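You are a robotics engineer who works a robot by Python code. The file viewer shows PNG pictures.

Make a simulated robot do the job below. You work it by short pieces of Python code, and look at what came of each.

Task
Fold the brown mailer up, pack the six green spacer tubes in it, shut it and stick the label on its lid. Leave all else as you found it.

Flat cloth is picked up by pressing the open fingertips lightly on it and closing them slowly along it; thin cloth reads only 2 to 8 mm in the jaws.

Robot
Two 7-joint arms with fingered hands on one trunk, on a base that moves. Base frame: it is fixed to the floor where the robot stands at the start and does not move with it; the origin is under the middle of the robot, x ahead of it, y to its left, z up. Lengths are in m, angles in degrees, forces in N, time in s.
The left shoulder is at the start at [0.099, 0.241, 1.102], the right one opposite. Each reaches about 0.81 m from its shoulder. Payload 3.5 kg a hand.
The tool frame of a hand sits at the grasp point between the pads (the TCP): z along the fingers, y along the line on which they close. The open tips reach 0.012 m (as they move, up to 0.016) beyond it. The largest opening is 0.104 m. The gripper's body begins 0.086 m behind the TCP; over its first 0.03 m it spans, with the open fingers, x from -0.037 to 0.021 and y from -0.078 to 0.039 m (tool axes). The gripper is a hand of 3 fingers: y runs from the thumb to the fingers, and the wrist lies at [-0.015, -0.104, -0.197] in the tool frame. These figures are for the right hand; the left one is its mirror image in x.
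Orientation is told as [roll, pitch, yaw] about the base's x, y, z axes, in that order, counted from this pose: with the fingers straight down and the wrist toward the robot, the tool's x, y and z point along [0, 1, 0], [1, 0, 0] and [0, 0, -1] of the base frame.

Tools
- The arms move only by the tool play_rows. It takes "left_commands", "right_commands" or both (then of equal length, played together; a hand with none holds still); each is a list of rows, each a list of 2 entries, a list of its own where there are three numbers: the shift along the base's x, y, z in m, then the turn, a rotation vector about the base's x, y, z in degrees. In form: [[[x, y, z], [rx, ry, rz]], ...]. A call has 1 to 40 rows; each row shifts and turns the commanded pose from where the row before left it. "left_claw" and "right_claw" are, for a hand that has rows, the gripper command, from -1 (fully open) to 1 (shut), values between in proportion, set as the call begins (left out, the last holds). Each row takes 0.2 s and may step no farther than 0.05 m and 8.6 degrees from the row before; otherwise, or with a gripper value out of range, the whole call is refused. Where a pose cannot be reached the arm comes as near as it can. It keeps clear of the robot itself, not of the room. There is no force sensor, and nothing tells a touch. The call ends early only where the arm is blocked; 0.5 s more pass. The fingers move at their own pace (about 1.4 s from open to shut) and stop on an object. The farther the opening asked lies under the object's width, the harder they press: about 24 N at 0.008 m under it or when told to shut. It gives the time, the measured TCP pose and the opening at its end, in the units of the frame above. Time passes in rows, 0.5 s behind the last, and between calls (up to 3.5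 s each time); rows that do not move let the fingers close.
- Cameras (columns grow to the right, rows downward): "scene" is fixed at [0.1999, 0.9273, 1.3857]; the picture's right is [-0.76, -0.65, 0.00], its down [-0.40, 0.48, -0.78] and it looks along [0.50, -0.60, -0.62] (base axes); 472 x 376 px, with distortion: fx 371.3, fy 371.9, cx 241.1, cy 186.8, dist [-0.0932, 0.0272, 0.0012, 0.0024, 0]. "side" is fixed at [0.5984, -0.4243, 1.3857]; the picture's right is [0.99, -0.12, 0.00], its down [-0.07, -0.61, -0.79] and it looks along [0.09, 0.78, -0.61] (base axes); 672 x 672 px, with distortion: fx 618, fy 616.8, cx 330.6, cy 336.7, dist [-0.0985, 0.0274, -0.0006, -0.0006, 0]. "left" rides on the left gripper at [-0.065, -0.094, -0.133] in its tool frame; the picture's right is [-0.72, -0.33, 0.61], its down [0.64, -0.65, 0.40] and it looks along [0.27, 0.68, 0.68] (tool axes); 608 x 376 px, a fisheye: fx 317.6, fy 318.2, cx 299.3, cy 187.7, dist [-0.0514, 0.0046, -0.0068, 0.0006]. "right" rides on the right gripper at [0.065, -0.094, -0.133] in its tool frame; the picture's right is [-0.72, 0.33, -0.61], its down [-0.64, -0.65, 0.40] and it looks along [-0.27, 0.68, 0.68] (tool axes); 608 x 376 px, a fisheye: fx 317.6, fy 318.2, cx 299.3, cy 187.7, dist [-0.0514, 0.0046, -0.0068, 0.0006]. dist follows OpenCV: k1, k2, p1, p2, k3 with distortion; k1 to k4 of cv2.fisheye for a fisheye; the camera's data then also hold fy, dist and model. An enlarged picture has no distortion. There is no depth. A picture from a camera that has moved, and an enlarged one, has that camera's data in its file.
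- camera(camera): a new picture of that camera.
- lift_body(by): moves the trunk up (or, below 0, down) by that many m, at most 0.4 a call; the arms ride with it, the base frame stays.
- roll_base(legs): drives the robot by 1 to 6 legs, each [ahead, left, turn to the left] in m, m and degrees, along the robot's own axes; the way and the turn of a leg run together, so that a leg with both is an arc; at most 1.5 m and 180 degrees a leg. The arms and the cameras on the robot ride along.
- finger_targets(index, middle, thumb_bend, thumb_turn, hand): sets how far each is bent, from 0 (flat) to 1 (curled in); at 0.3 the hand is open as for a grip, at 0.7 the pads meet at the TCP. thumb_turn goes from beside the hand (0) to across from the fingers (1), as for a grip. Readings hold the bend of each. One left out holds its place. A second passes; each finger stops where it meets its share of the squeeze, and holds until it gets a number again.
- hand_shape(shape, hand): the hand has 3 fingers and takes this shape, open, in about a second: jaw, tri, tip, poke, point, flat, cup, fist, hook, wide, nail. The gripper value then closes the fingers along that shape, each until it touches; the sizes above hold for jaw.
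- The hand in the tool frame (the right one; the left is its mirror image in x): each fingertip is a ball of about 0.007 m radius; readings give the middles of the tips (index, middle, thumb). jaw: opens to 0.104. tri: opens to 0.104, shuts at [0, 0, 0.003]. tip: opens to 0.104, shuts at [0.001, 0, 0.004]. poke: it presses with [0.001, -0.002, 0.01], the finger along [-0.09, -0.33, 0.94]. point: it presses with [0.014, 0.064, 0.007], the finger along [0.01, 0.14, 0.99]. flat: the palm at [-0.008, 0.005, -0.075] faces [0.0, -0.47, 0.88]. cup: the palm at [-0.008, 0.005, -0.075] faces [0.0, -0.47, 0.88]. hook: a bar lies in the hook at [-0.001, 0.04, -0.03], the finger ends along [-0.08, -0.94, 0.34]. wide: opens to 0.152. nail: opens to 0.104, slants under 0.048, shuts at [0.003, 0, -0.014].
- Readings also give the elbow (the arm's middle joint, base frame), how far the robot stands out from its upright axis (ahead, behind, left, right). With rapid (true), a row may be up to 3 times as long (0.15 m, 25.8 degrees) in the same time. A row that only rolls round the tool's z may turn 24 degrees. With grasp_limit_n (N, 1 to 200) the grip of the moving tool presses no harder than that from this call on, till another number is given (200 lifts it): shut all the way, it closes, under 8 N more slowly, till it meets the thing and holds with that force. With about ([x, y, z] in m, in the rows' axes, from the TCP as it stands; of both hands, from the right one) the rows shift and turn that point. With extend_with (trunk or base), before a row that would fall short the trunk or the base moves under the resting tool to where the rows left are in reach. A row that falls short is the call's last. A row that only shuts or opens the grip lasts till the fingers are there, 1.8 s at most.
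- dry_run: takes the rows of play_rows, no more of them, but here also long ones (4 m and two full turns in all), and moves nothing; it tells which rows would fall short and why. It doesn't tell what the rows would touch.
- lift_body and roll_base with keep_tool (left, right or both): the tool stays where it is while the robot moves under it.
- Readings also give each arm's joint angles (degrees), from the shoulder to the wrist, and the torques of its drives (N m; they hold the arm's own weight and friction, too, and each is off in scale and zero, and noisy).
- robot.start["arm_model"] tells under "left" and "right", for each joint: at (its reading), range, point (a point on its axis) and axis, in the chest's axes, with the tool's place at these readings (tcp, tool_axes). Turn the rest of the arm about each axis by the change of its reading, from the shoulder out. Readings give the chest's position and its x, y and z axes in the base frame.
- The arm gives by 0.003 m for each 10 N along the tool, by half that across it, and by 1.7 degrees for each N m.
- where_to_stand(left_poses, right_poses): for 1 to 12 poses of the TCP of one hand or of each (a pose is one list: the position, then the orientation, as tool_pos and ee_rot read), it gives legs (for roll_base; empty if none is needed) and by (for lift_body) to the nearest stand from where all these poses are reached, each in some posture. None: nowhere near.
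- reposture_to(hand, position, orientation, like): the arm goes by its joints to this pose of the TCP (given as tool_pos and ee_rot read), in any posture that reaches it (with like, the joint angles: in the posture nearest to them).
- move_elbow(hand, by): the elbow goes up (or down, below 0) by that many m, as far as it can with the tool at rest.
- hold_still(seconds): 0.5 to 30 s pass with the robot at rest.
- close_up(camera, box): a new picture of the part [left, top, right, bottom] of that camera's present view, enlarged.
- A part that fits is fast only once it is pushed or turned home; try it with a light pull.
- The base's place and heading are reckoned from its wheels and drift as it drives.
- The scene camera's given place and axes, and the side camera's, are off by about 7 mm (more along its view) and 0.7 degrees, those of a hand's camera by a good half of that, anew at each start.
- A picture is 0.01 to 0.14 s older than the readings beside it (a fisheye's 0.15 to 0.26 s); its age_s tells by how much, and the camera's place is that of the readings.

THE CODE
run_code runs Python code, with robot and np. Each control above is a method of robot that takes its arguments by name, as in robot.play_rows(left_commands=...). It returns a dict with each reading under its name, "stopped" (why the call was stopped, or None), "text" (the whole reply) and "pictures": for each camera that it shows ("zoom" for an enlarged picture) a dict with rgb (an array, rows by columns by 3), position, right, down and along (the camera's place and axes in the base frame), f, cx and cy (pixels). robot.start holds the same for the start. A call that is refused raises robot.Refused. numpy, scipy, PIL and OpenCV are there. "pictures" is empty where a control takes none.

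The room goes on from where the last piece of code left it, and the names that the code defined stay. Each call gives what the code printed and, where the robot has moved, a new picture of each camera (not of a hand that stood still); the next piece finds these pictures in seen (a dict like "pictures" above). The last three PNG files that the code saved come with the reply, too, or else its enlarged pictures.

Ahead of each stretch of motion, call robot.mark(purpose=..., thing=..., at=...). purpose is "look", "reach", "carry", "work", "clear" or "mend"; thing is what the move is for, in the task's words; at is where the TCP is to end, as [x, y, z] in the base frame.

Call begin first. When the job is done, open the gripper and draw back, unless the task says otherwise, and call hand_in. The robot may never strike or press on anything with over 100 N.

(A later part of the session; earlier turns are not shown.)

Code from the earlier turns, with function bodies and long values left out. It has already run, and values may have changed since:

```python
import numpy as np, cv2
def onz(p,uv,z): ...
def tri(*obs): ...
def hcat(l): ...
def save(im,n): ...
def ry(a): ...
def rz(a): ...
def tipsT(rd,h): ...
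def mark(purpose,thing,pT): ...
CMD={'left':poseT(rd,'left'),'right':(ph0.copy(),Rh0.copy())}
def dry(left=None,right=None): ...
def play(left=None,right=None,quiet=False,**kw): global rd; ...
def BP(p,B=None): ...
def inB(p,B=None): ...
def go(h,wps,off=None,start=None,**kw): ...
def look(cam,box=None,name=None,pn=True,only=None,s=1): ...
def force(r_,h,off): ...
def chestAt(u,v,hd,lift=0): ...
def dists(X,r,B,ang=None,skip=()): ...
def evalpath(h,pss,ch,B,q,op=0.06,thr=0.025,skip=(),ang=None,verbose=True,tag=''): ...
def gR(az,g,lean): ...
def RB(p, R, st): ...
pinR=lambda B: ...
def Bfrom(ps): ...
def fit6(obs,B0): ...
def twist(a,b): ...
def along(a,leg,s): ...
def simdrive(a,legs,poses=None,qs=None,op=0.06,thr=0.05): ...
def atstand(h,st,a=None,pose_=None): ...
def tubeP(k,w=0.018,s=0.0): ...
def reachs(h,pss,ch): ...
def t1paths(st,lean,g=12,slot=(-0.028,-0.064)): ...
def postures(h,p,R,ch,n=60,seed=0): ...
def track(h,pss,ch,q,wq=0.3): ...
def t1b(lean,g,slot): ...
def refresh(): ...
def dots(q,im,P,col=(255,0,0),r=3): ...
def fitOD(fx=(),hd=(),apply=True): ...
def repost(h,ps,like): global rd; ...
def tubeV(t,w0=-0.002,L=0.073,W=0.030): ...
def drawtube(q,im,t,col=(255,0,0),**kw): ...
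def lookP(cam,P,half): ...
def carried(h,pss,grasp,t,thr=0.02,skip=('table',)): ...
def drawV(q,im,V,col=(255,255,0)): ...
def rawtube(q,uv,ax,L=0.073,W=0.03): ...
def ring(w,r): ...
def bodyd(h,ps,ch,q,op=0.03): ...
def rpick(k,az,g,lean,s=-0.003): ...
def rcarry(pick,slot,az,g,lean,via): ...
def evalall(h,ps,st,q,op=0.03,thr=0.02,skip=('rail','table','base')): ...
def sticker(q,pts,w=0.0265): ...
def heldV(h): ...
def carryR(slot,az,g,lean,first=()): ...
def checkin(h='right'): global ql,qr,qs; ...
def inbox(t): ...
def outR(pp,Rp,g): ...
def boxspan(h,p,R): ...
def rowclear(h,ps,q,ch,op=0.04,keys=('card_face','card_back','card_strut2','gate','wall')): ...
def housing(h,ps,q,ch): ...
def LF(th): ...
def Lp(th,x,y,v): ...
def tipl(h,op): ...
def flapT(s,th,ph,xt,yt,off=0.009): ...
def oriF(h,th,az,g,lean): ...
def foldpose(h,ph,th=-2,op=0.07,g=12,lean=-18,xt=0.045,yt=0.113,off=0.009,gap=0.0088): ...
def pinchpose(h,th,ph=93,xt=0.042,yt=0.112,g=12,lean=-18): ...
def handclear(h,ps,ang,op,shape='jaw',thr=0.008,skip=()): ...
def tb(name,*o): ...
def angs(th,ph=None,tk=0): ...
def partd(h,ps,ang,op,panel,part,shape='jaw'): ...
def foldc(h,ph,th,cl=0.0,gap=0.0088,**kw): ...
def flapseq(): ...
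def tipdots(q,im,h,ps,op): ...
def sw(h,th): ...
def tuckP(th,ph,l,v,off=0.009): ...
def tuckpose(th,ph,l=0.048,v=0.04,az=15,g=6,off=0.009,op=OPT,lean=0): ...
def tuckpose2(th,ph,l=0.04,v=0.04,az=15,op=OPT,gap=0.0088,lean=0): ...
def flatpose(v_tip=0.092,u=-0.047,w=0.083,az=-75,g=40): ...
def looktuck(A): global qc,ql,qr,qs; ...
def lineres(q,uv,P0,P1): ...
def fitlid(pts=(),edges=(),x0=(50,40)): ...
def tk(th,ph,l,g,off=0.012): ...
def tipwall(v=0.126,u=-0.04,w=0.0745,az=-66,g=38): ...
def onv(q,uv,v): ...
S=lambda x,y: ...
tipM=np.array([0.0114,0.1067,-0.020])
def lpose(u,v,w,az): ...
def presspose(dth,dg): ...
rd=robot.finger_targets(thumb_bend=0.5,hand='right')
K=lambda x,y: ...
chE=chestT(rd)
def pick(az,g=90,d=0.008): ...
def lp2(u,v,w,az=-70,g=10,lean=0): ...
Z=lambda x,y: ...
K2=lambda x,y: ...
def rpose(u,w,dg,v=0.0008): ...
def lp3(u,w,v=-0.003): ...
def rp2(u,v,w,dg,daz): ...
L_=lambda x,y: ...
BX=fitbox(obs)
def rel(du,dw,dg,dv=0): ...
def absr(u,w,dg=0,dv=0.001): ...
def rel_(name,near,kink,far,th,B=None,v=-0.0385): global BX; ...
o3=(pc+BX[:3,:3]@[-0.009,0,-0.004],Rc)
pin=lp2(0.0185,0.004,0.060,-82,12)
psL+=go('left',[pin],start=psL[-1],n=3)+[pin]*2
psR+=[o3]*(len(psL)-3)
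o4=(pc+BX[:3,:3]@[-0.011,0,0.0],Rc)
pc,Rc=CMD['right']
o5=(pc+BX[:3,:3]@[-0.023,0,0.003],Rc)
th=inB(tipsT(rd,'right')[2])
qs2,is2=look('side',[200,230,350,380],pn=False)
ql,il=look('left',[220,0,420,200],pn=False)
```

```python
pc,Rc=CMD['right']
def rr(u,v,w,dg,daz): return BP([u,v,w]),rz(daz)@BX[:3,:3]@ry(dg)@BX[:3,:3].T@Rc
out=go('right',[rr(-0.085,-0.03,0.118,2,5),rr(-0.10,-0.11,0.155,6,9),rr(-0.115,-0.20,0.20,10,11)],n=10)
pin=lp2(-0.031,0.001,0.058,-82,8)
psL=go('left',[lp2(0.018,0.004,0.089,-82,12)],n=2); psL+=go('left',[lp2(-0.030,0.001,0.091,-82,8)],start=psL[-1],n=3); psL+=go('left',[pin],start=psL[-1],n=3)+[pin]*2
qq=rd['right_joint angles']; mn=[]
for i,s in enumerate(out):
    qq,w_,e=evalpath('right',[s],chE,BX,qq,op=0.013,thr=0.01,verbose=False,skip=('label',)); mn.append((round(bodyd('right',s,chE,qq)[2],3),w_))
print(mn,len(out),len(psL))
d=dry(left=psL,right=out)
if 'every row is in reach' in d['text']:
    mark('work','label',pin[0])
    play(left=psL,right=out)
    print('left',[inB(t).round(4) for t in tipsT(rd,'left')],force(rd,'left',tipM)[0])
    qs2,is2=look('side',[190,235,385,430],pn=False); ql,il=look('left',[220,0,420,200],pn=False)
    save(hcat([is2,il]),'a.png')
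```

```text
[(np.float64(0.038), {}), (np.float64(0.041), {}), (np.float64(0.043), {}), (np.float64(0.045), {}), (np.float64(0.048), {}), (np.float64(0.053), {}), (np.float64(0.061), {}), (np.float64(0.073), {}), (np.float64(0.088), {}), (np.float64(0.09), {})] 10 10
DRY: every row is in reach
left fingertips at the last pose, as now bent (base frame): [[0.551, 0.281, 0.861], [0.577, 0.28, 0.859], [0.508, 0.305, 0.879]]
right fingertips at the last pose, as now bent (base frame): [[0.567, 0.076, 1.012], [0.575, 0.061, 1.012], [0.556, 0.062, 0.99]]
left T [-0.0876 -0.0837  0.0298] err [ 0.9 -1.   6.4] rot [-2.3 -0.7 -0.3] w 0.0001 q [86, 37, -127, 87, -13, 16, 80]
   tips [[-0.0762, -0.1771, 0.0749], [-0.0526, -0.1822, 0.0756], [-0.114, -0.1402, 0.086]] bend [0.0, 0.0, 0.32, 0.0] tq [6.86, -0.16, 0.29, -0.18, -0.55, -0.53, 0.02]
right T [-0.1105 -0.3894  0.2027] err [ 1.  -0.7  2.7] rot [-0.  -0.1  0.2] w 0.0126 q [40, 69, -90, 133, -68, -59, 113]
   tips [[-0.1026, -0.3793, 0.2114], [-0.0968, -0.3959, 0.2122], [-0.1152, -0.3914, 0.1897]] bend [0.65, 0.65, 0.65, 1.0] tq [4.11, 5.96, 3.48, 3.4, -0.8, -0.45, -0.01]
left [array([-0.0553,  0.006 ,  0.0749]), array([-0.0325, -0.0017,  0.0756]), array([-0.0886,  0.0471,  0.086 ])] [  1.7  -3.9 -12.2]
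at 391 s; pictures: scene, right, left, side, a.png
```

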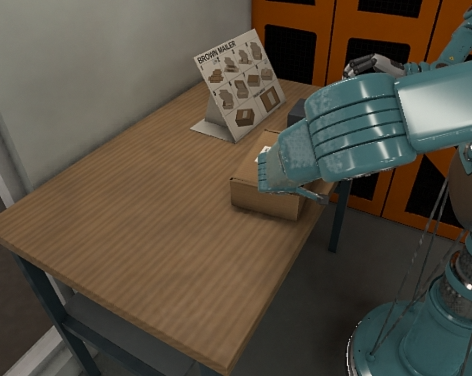

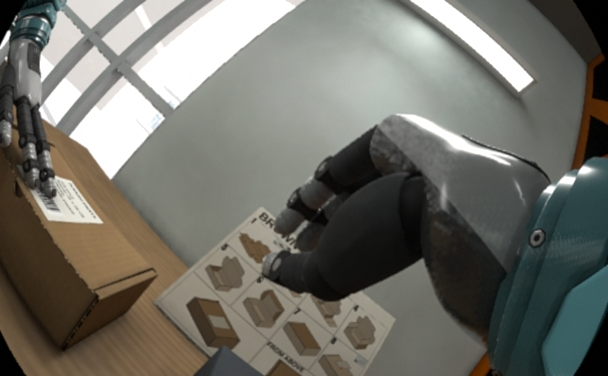

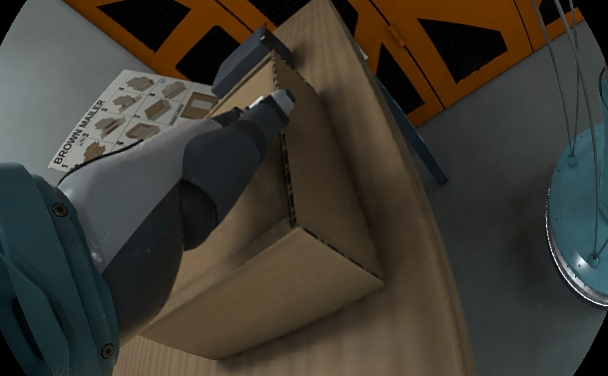

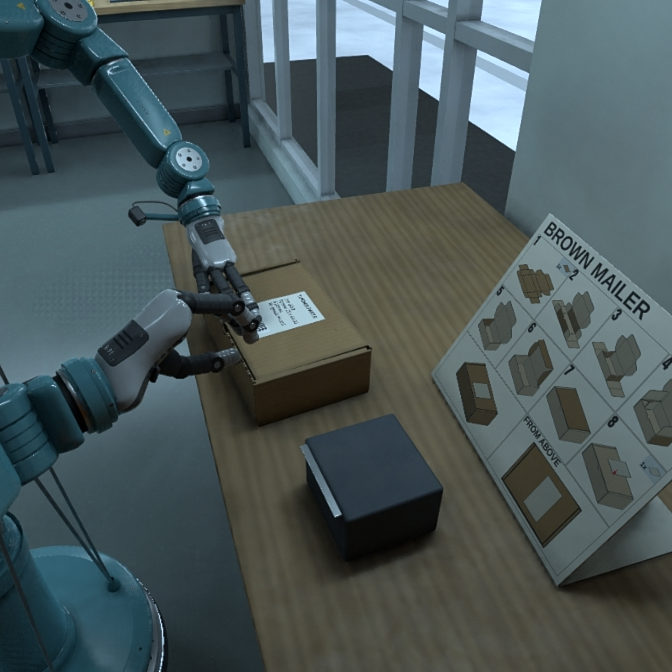

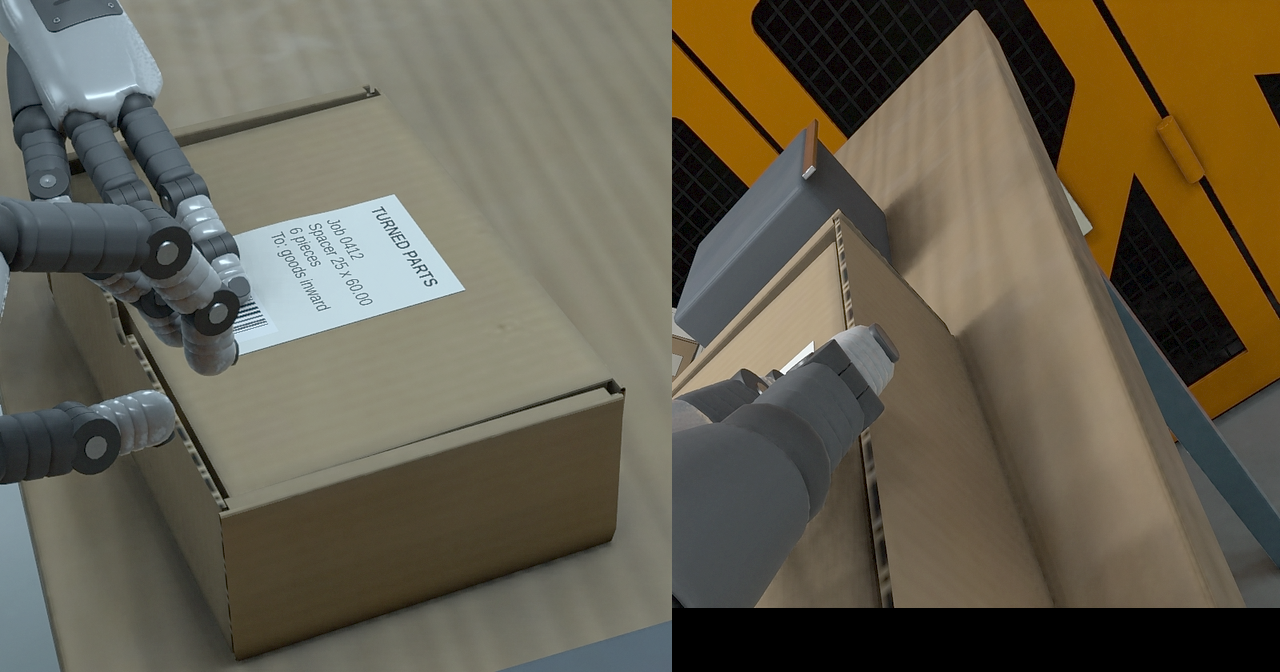

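```python
pl2=(CMD['left'][0]+BX[:3,:3]@[-0.009,0.0,0.0],CMD['left'][1])
mark('work','label and lid',pl2[0])
play(left=go('left',[pl2],n=3))
print('left',[inB(t).round(4) for t in tipsT(rd,'left')],force(rd,'left',tipM)[0])
qs2,is2=look('side',[190,235,385,430],pn=False); qr,ir=look('right',[0,140,200,360],pn=False)
save(hcat([is2,ir]),'a.png')
```

```text
left T [-0.0919 -0.0872  0.032 ] err [ 5.5 -3.4  8.6] rot [-2.7 -0.9  0.3] w 0.0957 q [86, 38, -128, 89, -13, 14, 81]
   tips [[-0.0797, -0.1757, 0.0745], [-0.053, -0.1836, 0.0752], [-0.1178, -0.1436, 0.0885]] bend [0.0, 0.0, 0.32, 0.0] tq [4.22, 1.23, -4.09, 0.3, -1.09, 0.22, -0.21]
left [array([-0.0587,  0.0079,  0.0745]), array([-0.0331, -0.0031,  0.0752]), array([-0.0928,  0.0442,  0.0885])] [ -2.8   2.  -15.2]
at 392 s; pictures: scene, left, side, a.png
```

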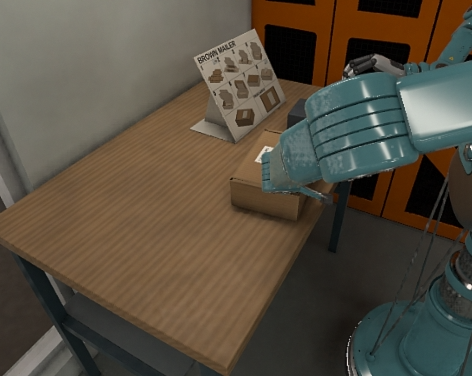

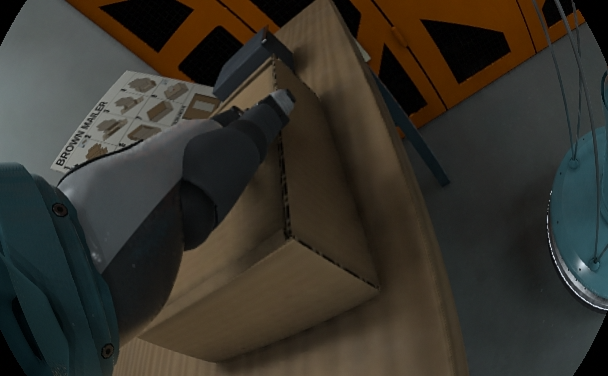

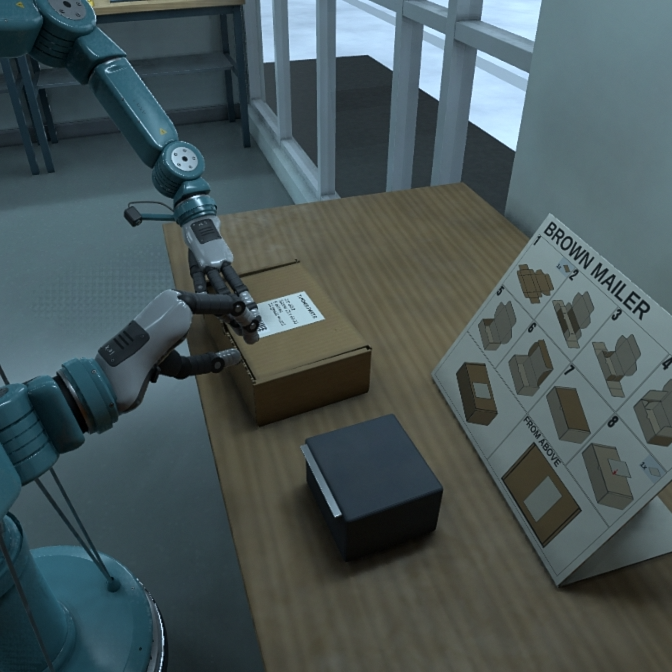

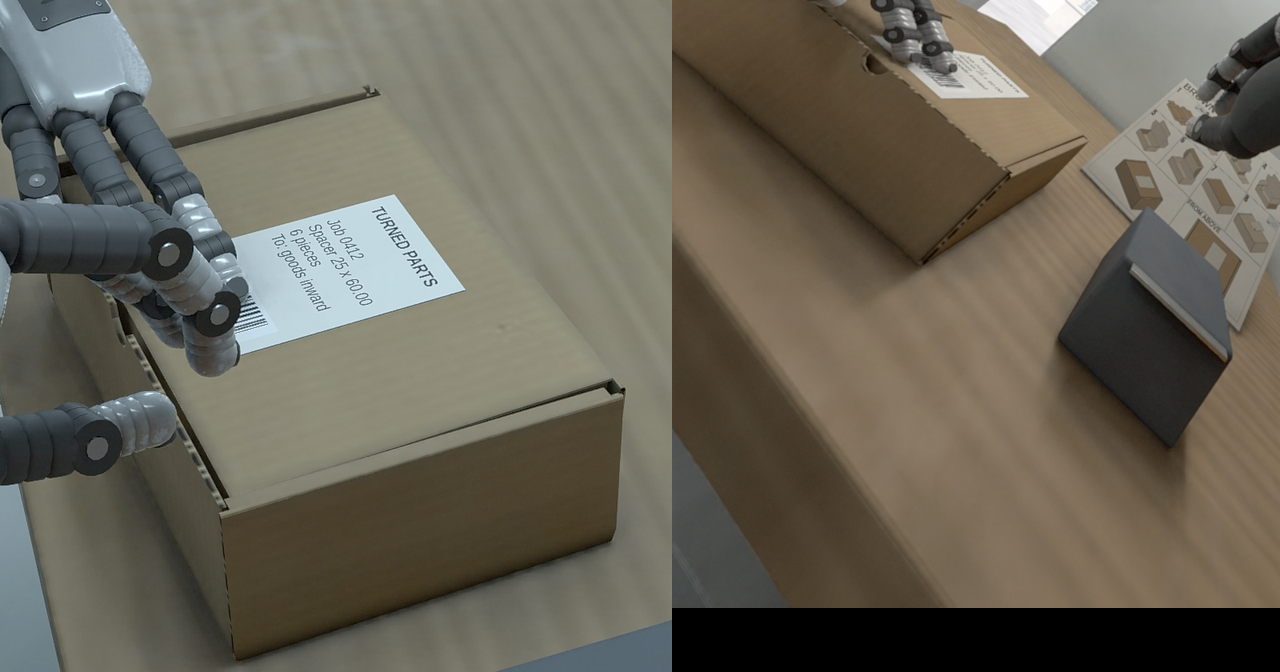

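```python
psL=go('left',[lp2(-0.034,0.002,0.092,-82,8)],n=2)
psL+=go('left',[lp2(-0.05,0.06,0.15,-76,14),lp2(-0.085,0.17,0.21,-60,22)],start=psL[-1],n=8)
d=dry(left=psL)
if 'every row is in reach' in d['text']:
    mark('clear','mailer',psL[-1][0])
    play(left=psL,right=[CMD['right']]*len(psL),left_claw=-1,right_claw=-1)
    qs2,is2=look('side',[190,235,385,430],pn=False); qr,ir=look('right',[0,140,170,360],pn=False); qc,ic=look('scene',[220,115,340,225],pn=False)
    save(hcat([is2,ir]),'a.png'); save(cv2.resize(ic,None,fx=1.6,fy=1.6,interpolation=cv2.INTER_CUBIC),'b.png')
```

```text
DRY: every row is in reach
left fingertips at the last pose, as now bent (base frame): [[0.449, 0.415, 1.012], [0.475, 0.424, 1.015], [0.397, 0.423, 1.018]]
left T [-0.186   0.0466  0.1525] err [ 2.4 -2.3  1. ] rot [ 0.1 -0.1 -0.2] w 0.0957 q [118, 90, -148, 126, -40, 12, 100]
   tips [[-0.1487, -0.0246, 0.2119], [-0.1226, -0.0212, 0.209], [-0.1964, -0.0059, 0.2173]] bend [0.0, 0.0, 0.32, 0.0] tq [5.18, -3.29, 4.78, 1.9, 0.2, -0.06, 0.11]
right T [-0.1088 -0.3886  0.2015] err [2.7 0.1 1.5] rot [-0.1 -0.   0. ] w 0.0961 q [41, 69, -90, 134, -68, -59, 112]
   tips [[-0.0787, -0.3677, 0.2478], [-0.0715, -0.3826, 0.2485], [-0.1381, -0.4025, 0.1522]] bend [0.3, 0.3, 0.34, 0.97] tq [4.16, 6.04, 3.41, 3.39, -0.74, -0.45, -0.05]
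at 395 s; pictures: scene, right, left, side, a.png, b.png
```

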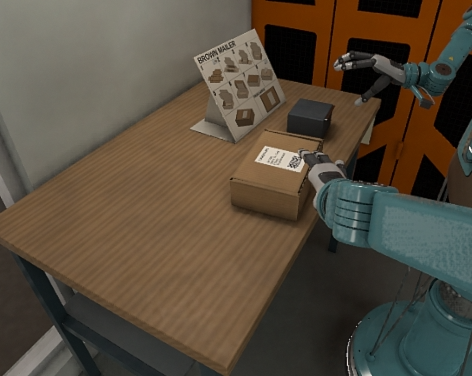

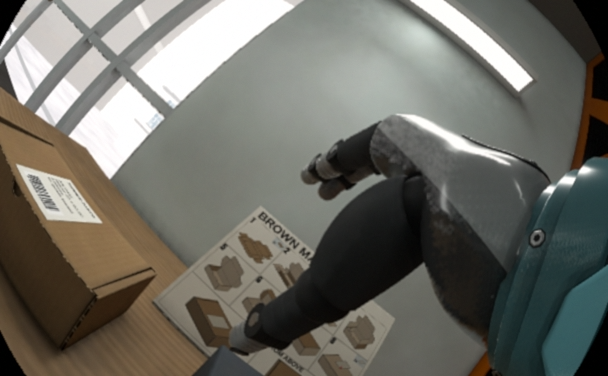

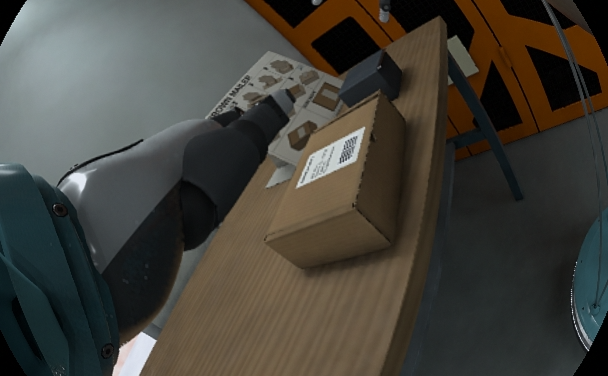

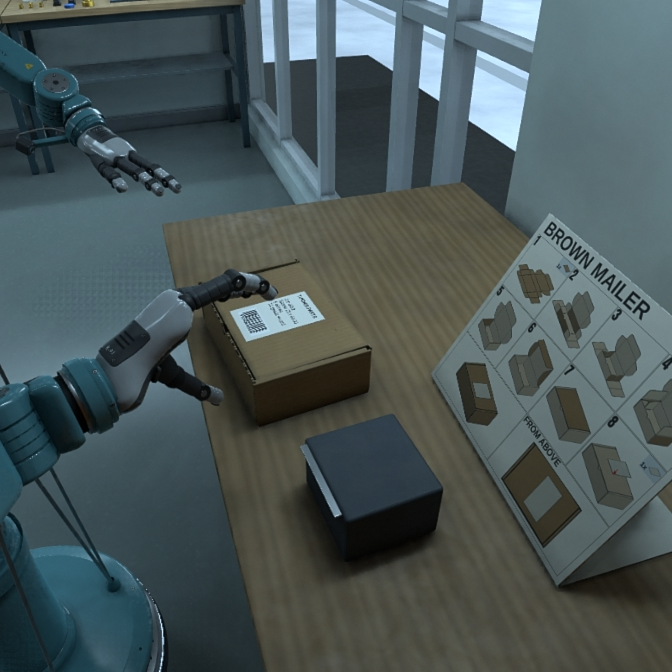

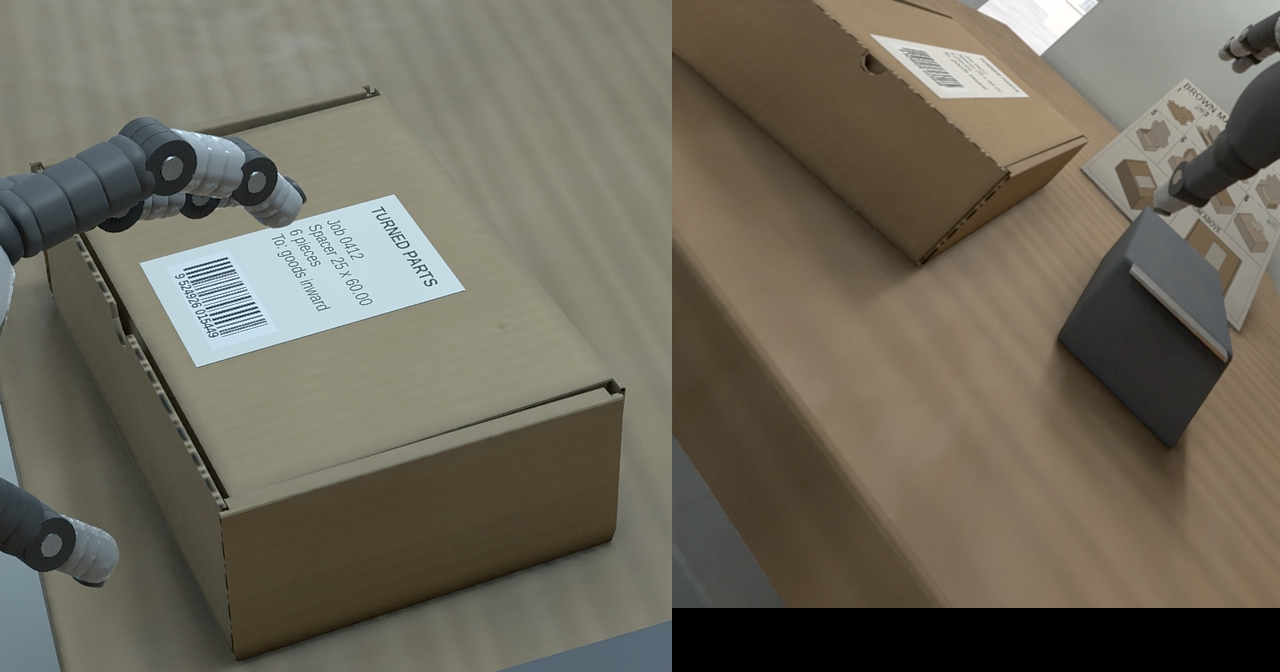

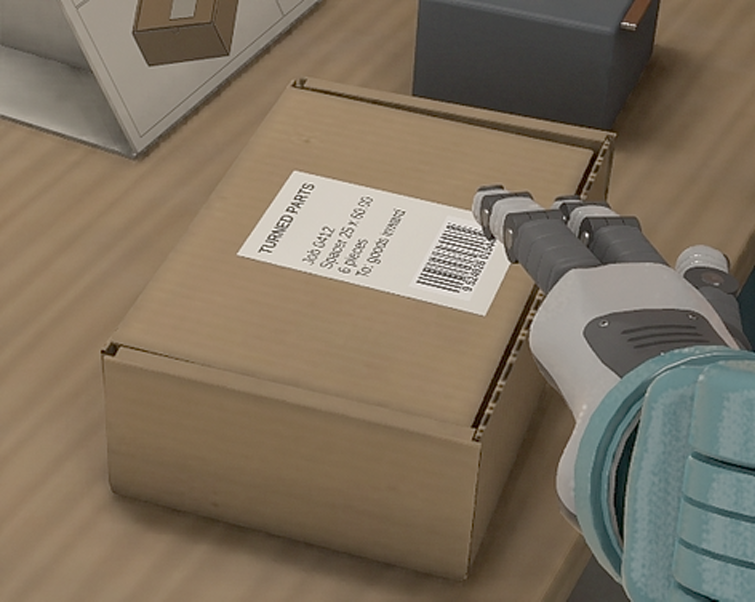

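```python
for k,o in {'fl':[(qs2,(395,195)),(qc,K(237,255))],'fr':[(qs2,(465,289)),(qc,K(296,172))],'nl':[(qs2,(140,264)),(qc,K(485,316))]}.items():
    X,e=tri(*o); print(k,inB(X).round(4),e)
print('nr',inB(onz(qs2,(196,367),0.0705)[0]).round(4),'lid front edge',inB(onz(qs2,(180,408),0.069)[0]).round(4))
qz,iz=look('side',[222,282,332,352],pn=False); save(iz,'a.png')
s0=robot.start['pictures']; n1=robot.camera(camera='side')['pictures']['side']['rgb']; n2=robot.camera(camera='scene')['pictures']['scene']['rgb']
save(np.vstack([np.hstack([s0['side']['rgb'],n1]),np.hstack([cv2.resize(s0['scene']['rgb'],(672,535)),cv2.resize(n2,(672,535))])]),'b.png')
```

```text
fl [0.0553 0.0363 0.0731] [0.0002, 0.0002]
fr [ 0.054  -0.039   0.0731] [0.0007, 0.0007]
nl [-0.0592  0.0373  0.0697] [0.0002, 0.0002]
nr [-0.0601 -0.0389  0.0705] lid front edge [-0.0732 -0.0585  0.069 ]
at 398 s; pictures: a.png, b.png
```

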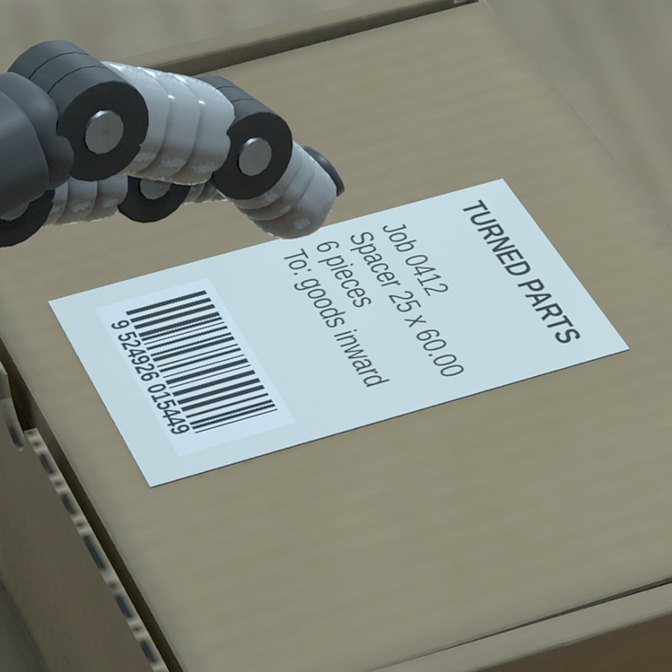

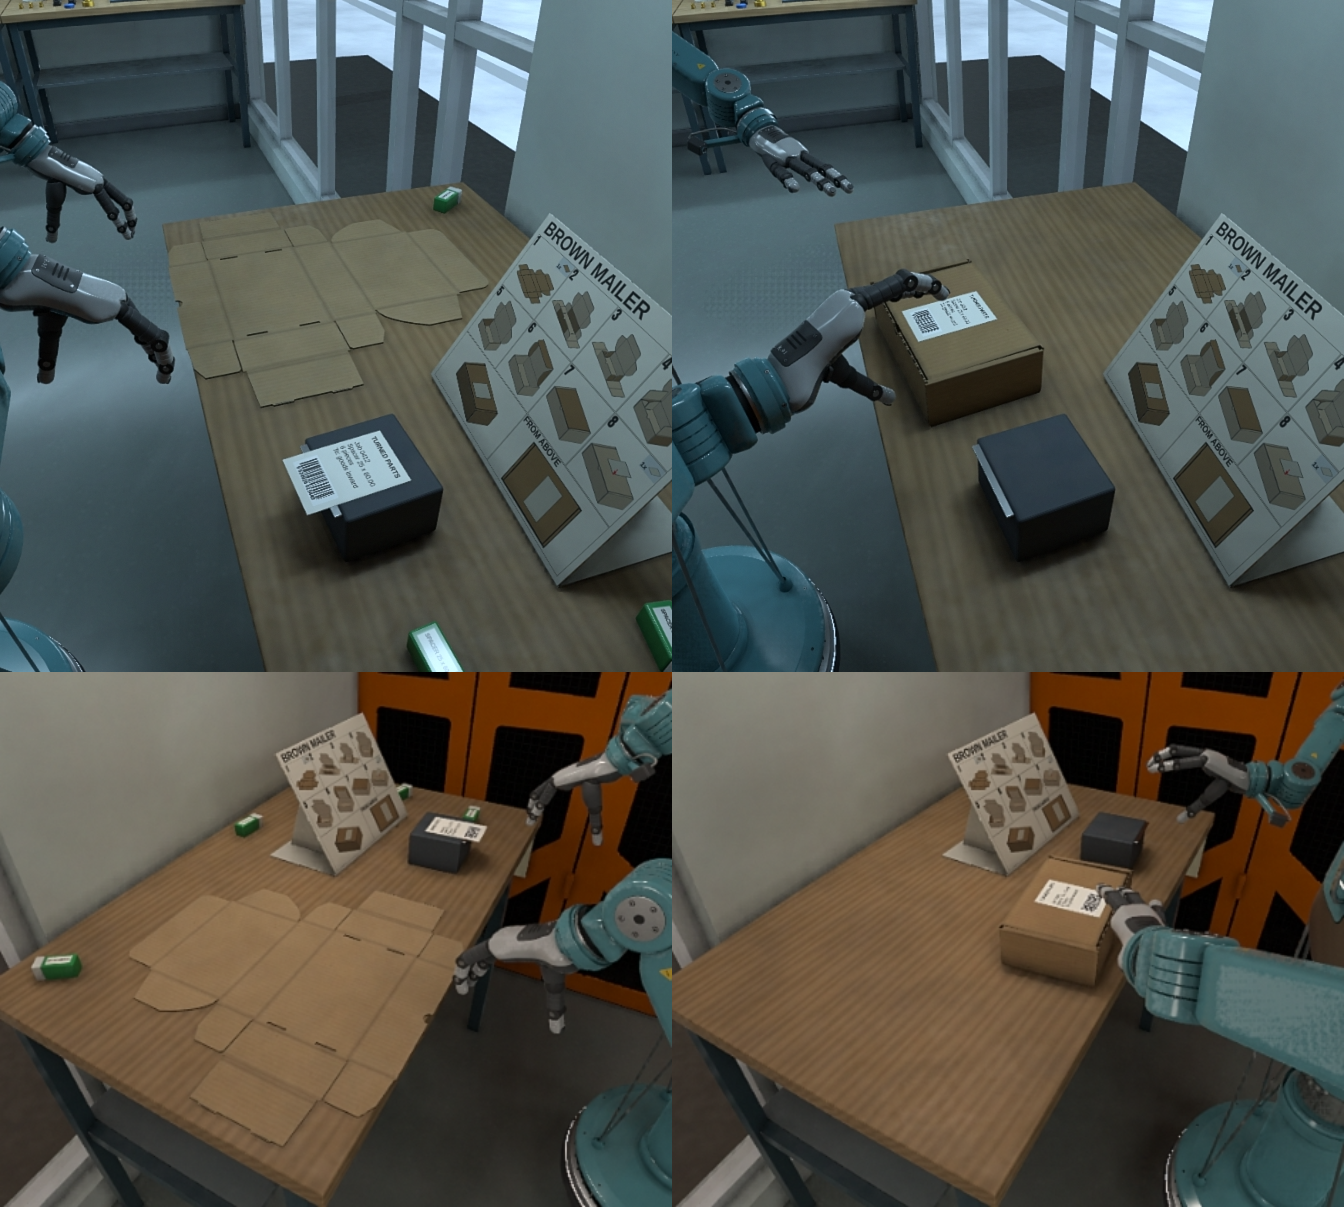

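Request:
hand_in()

```text
Handed in.
```

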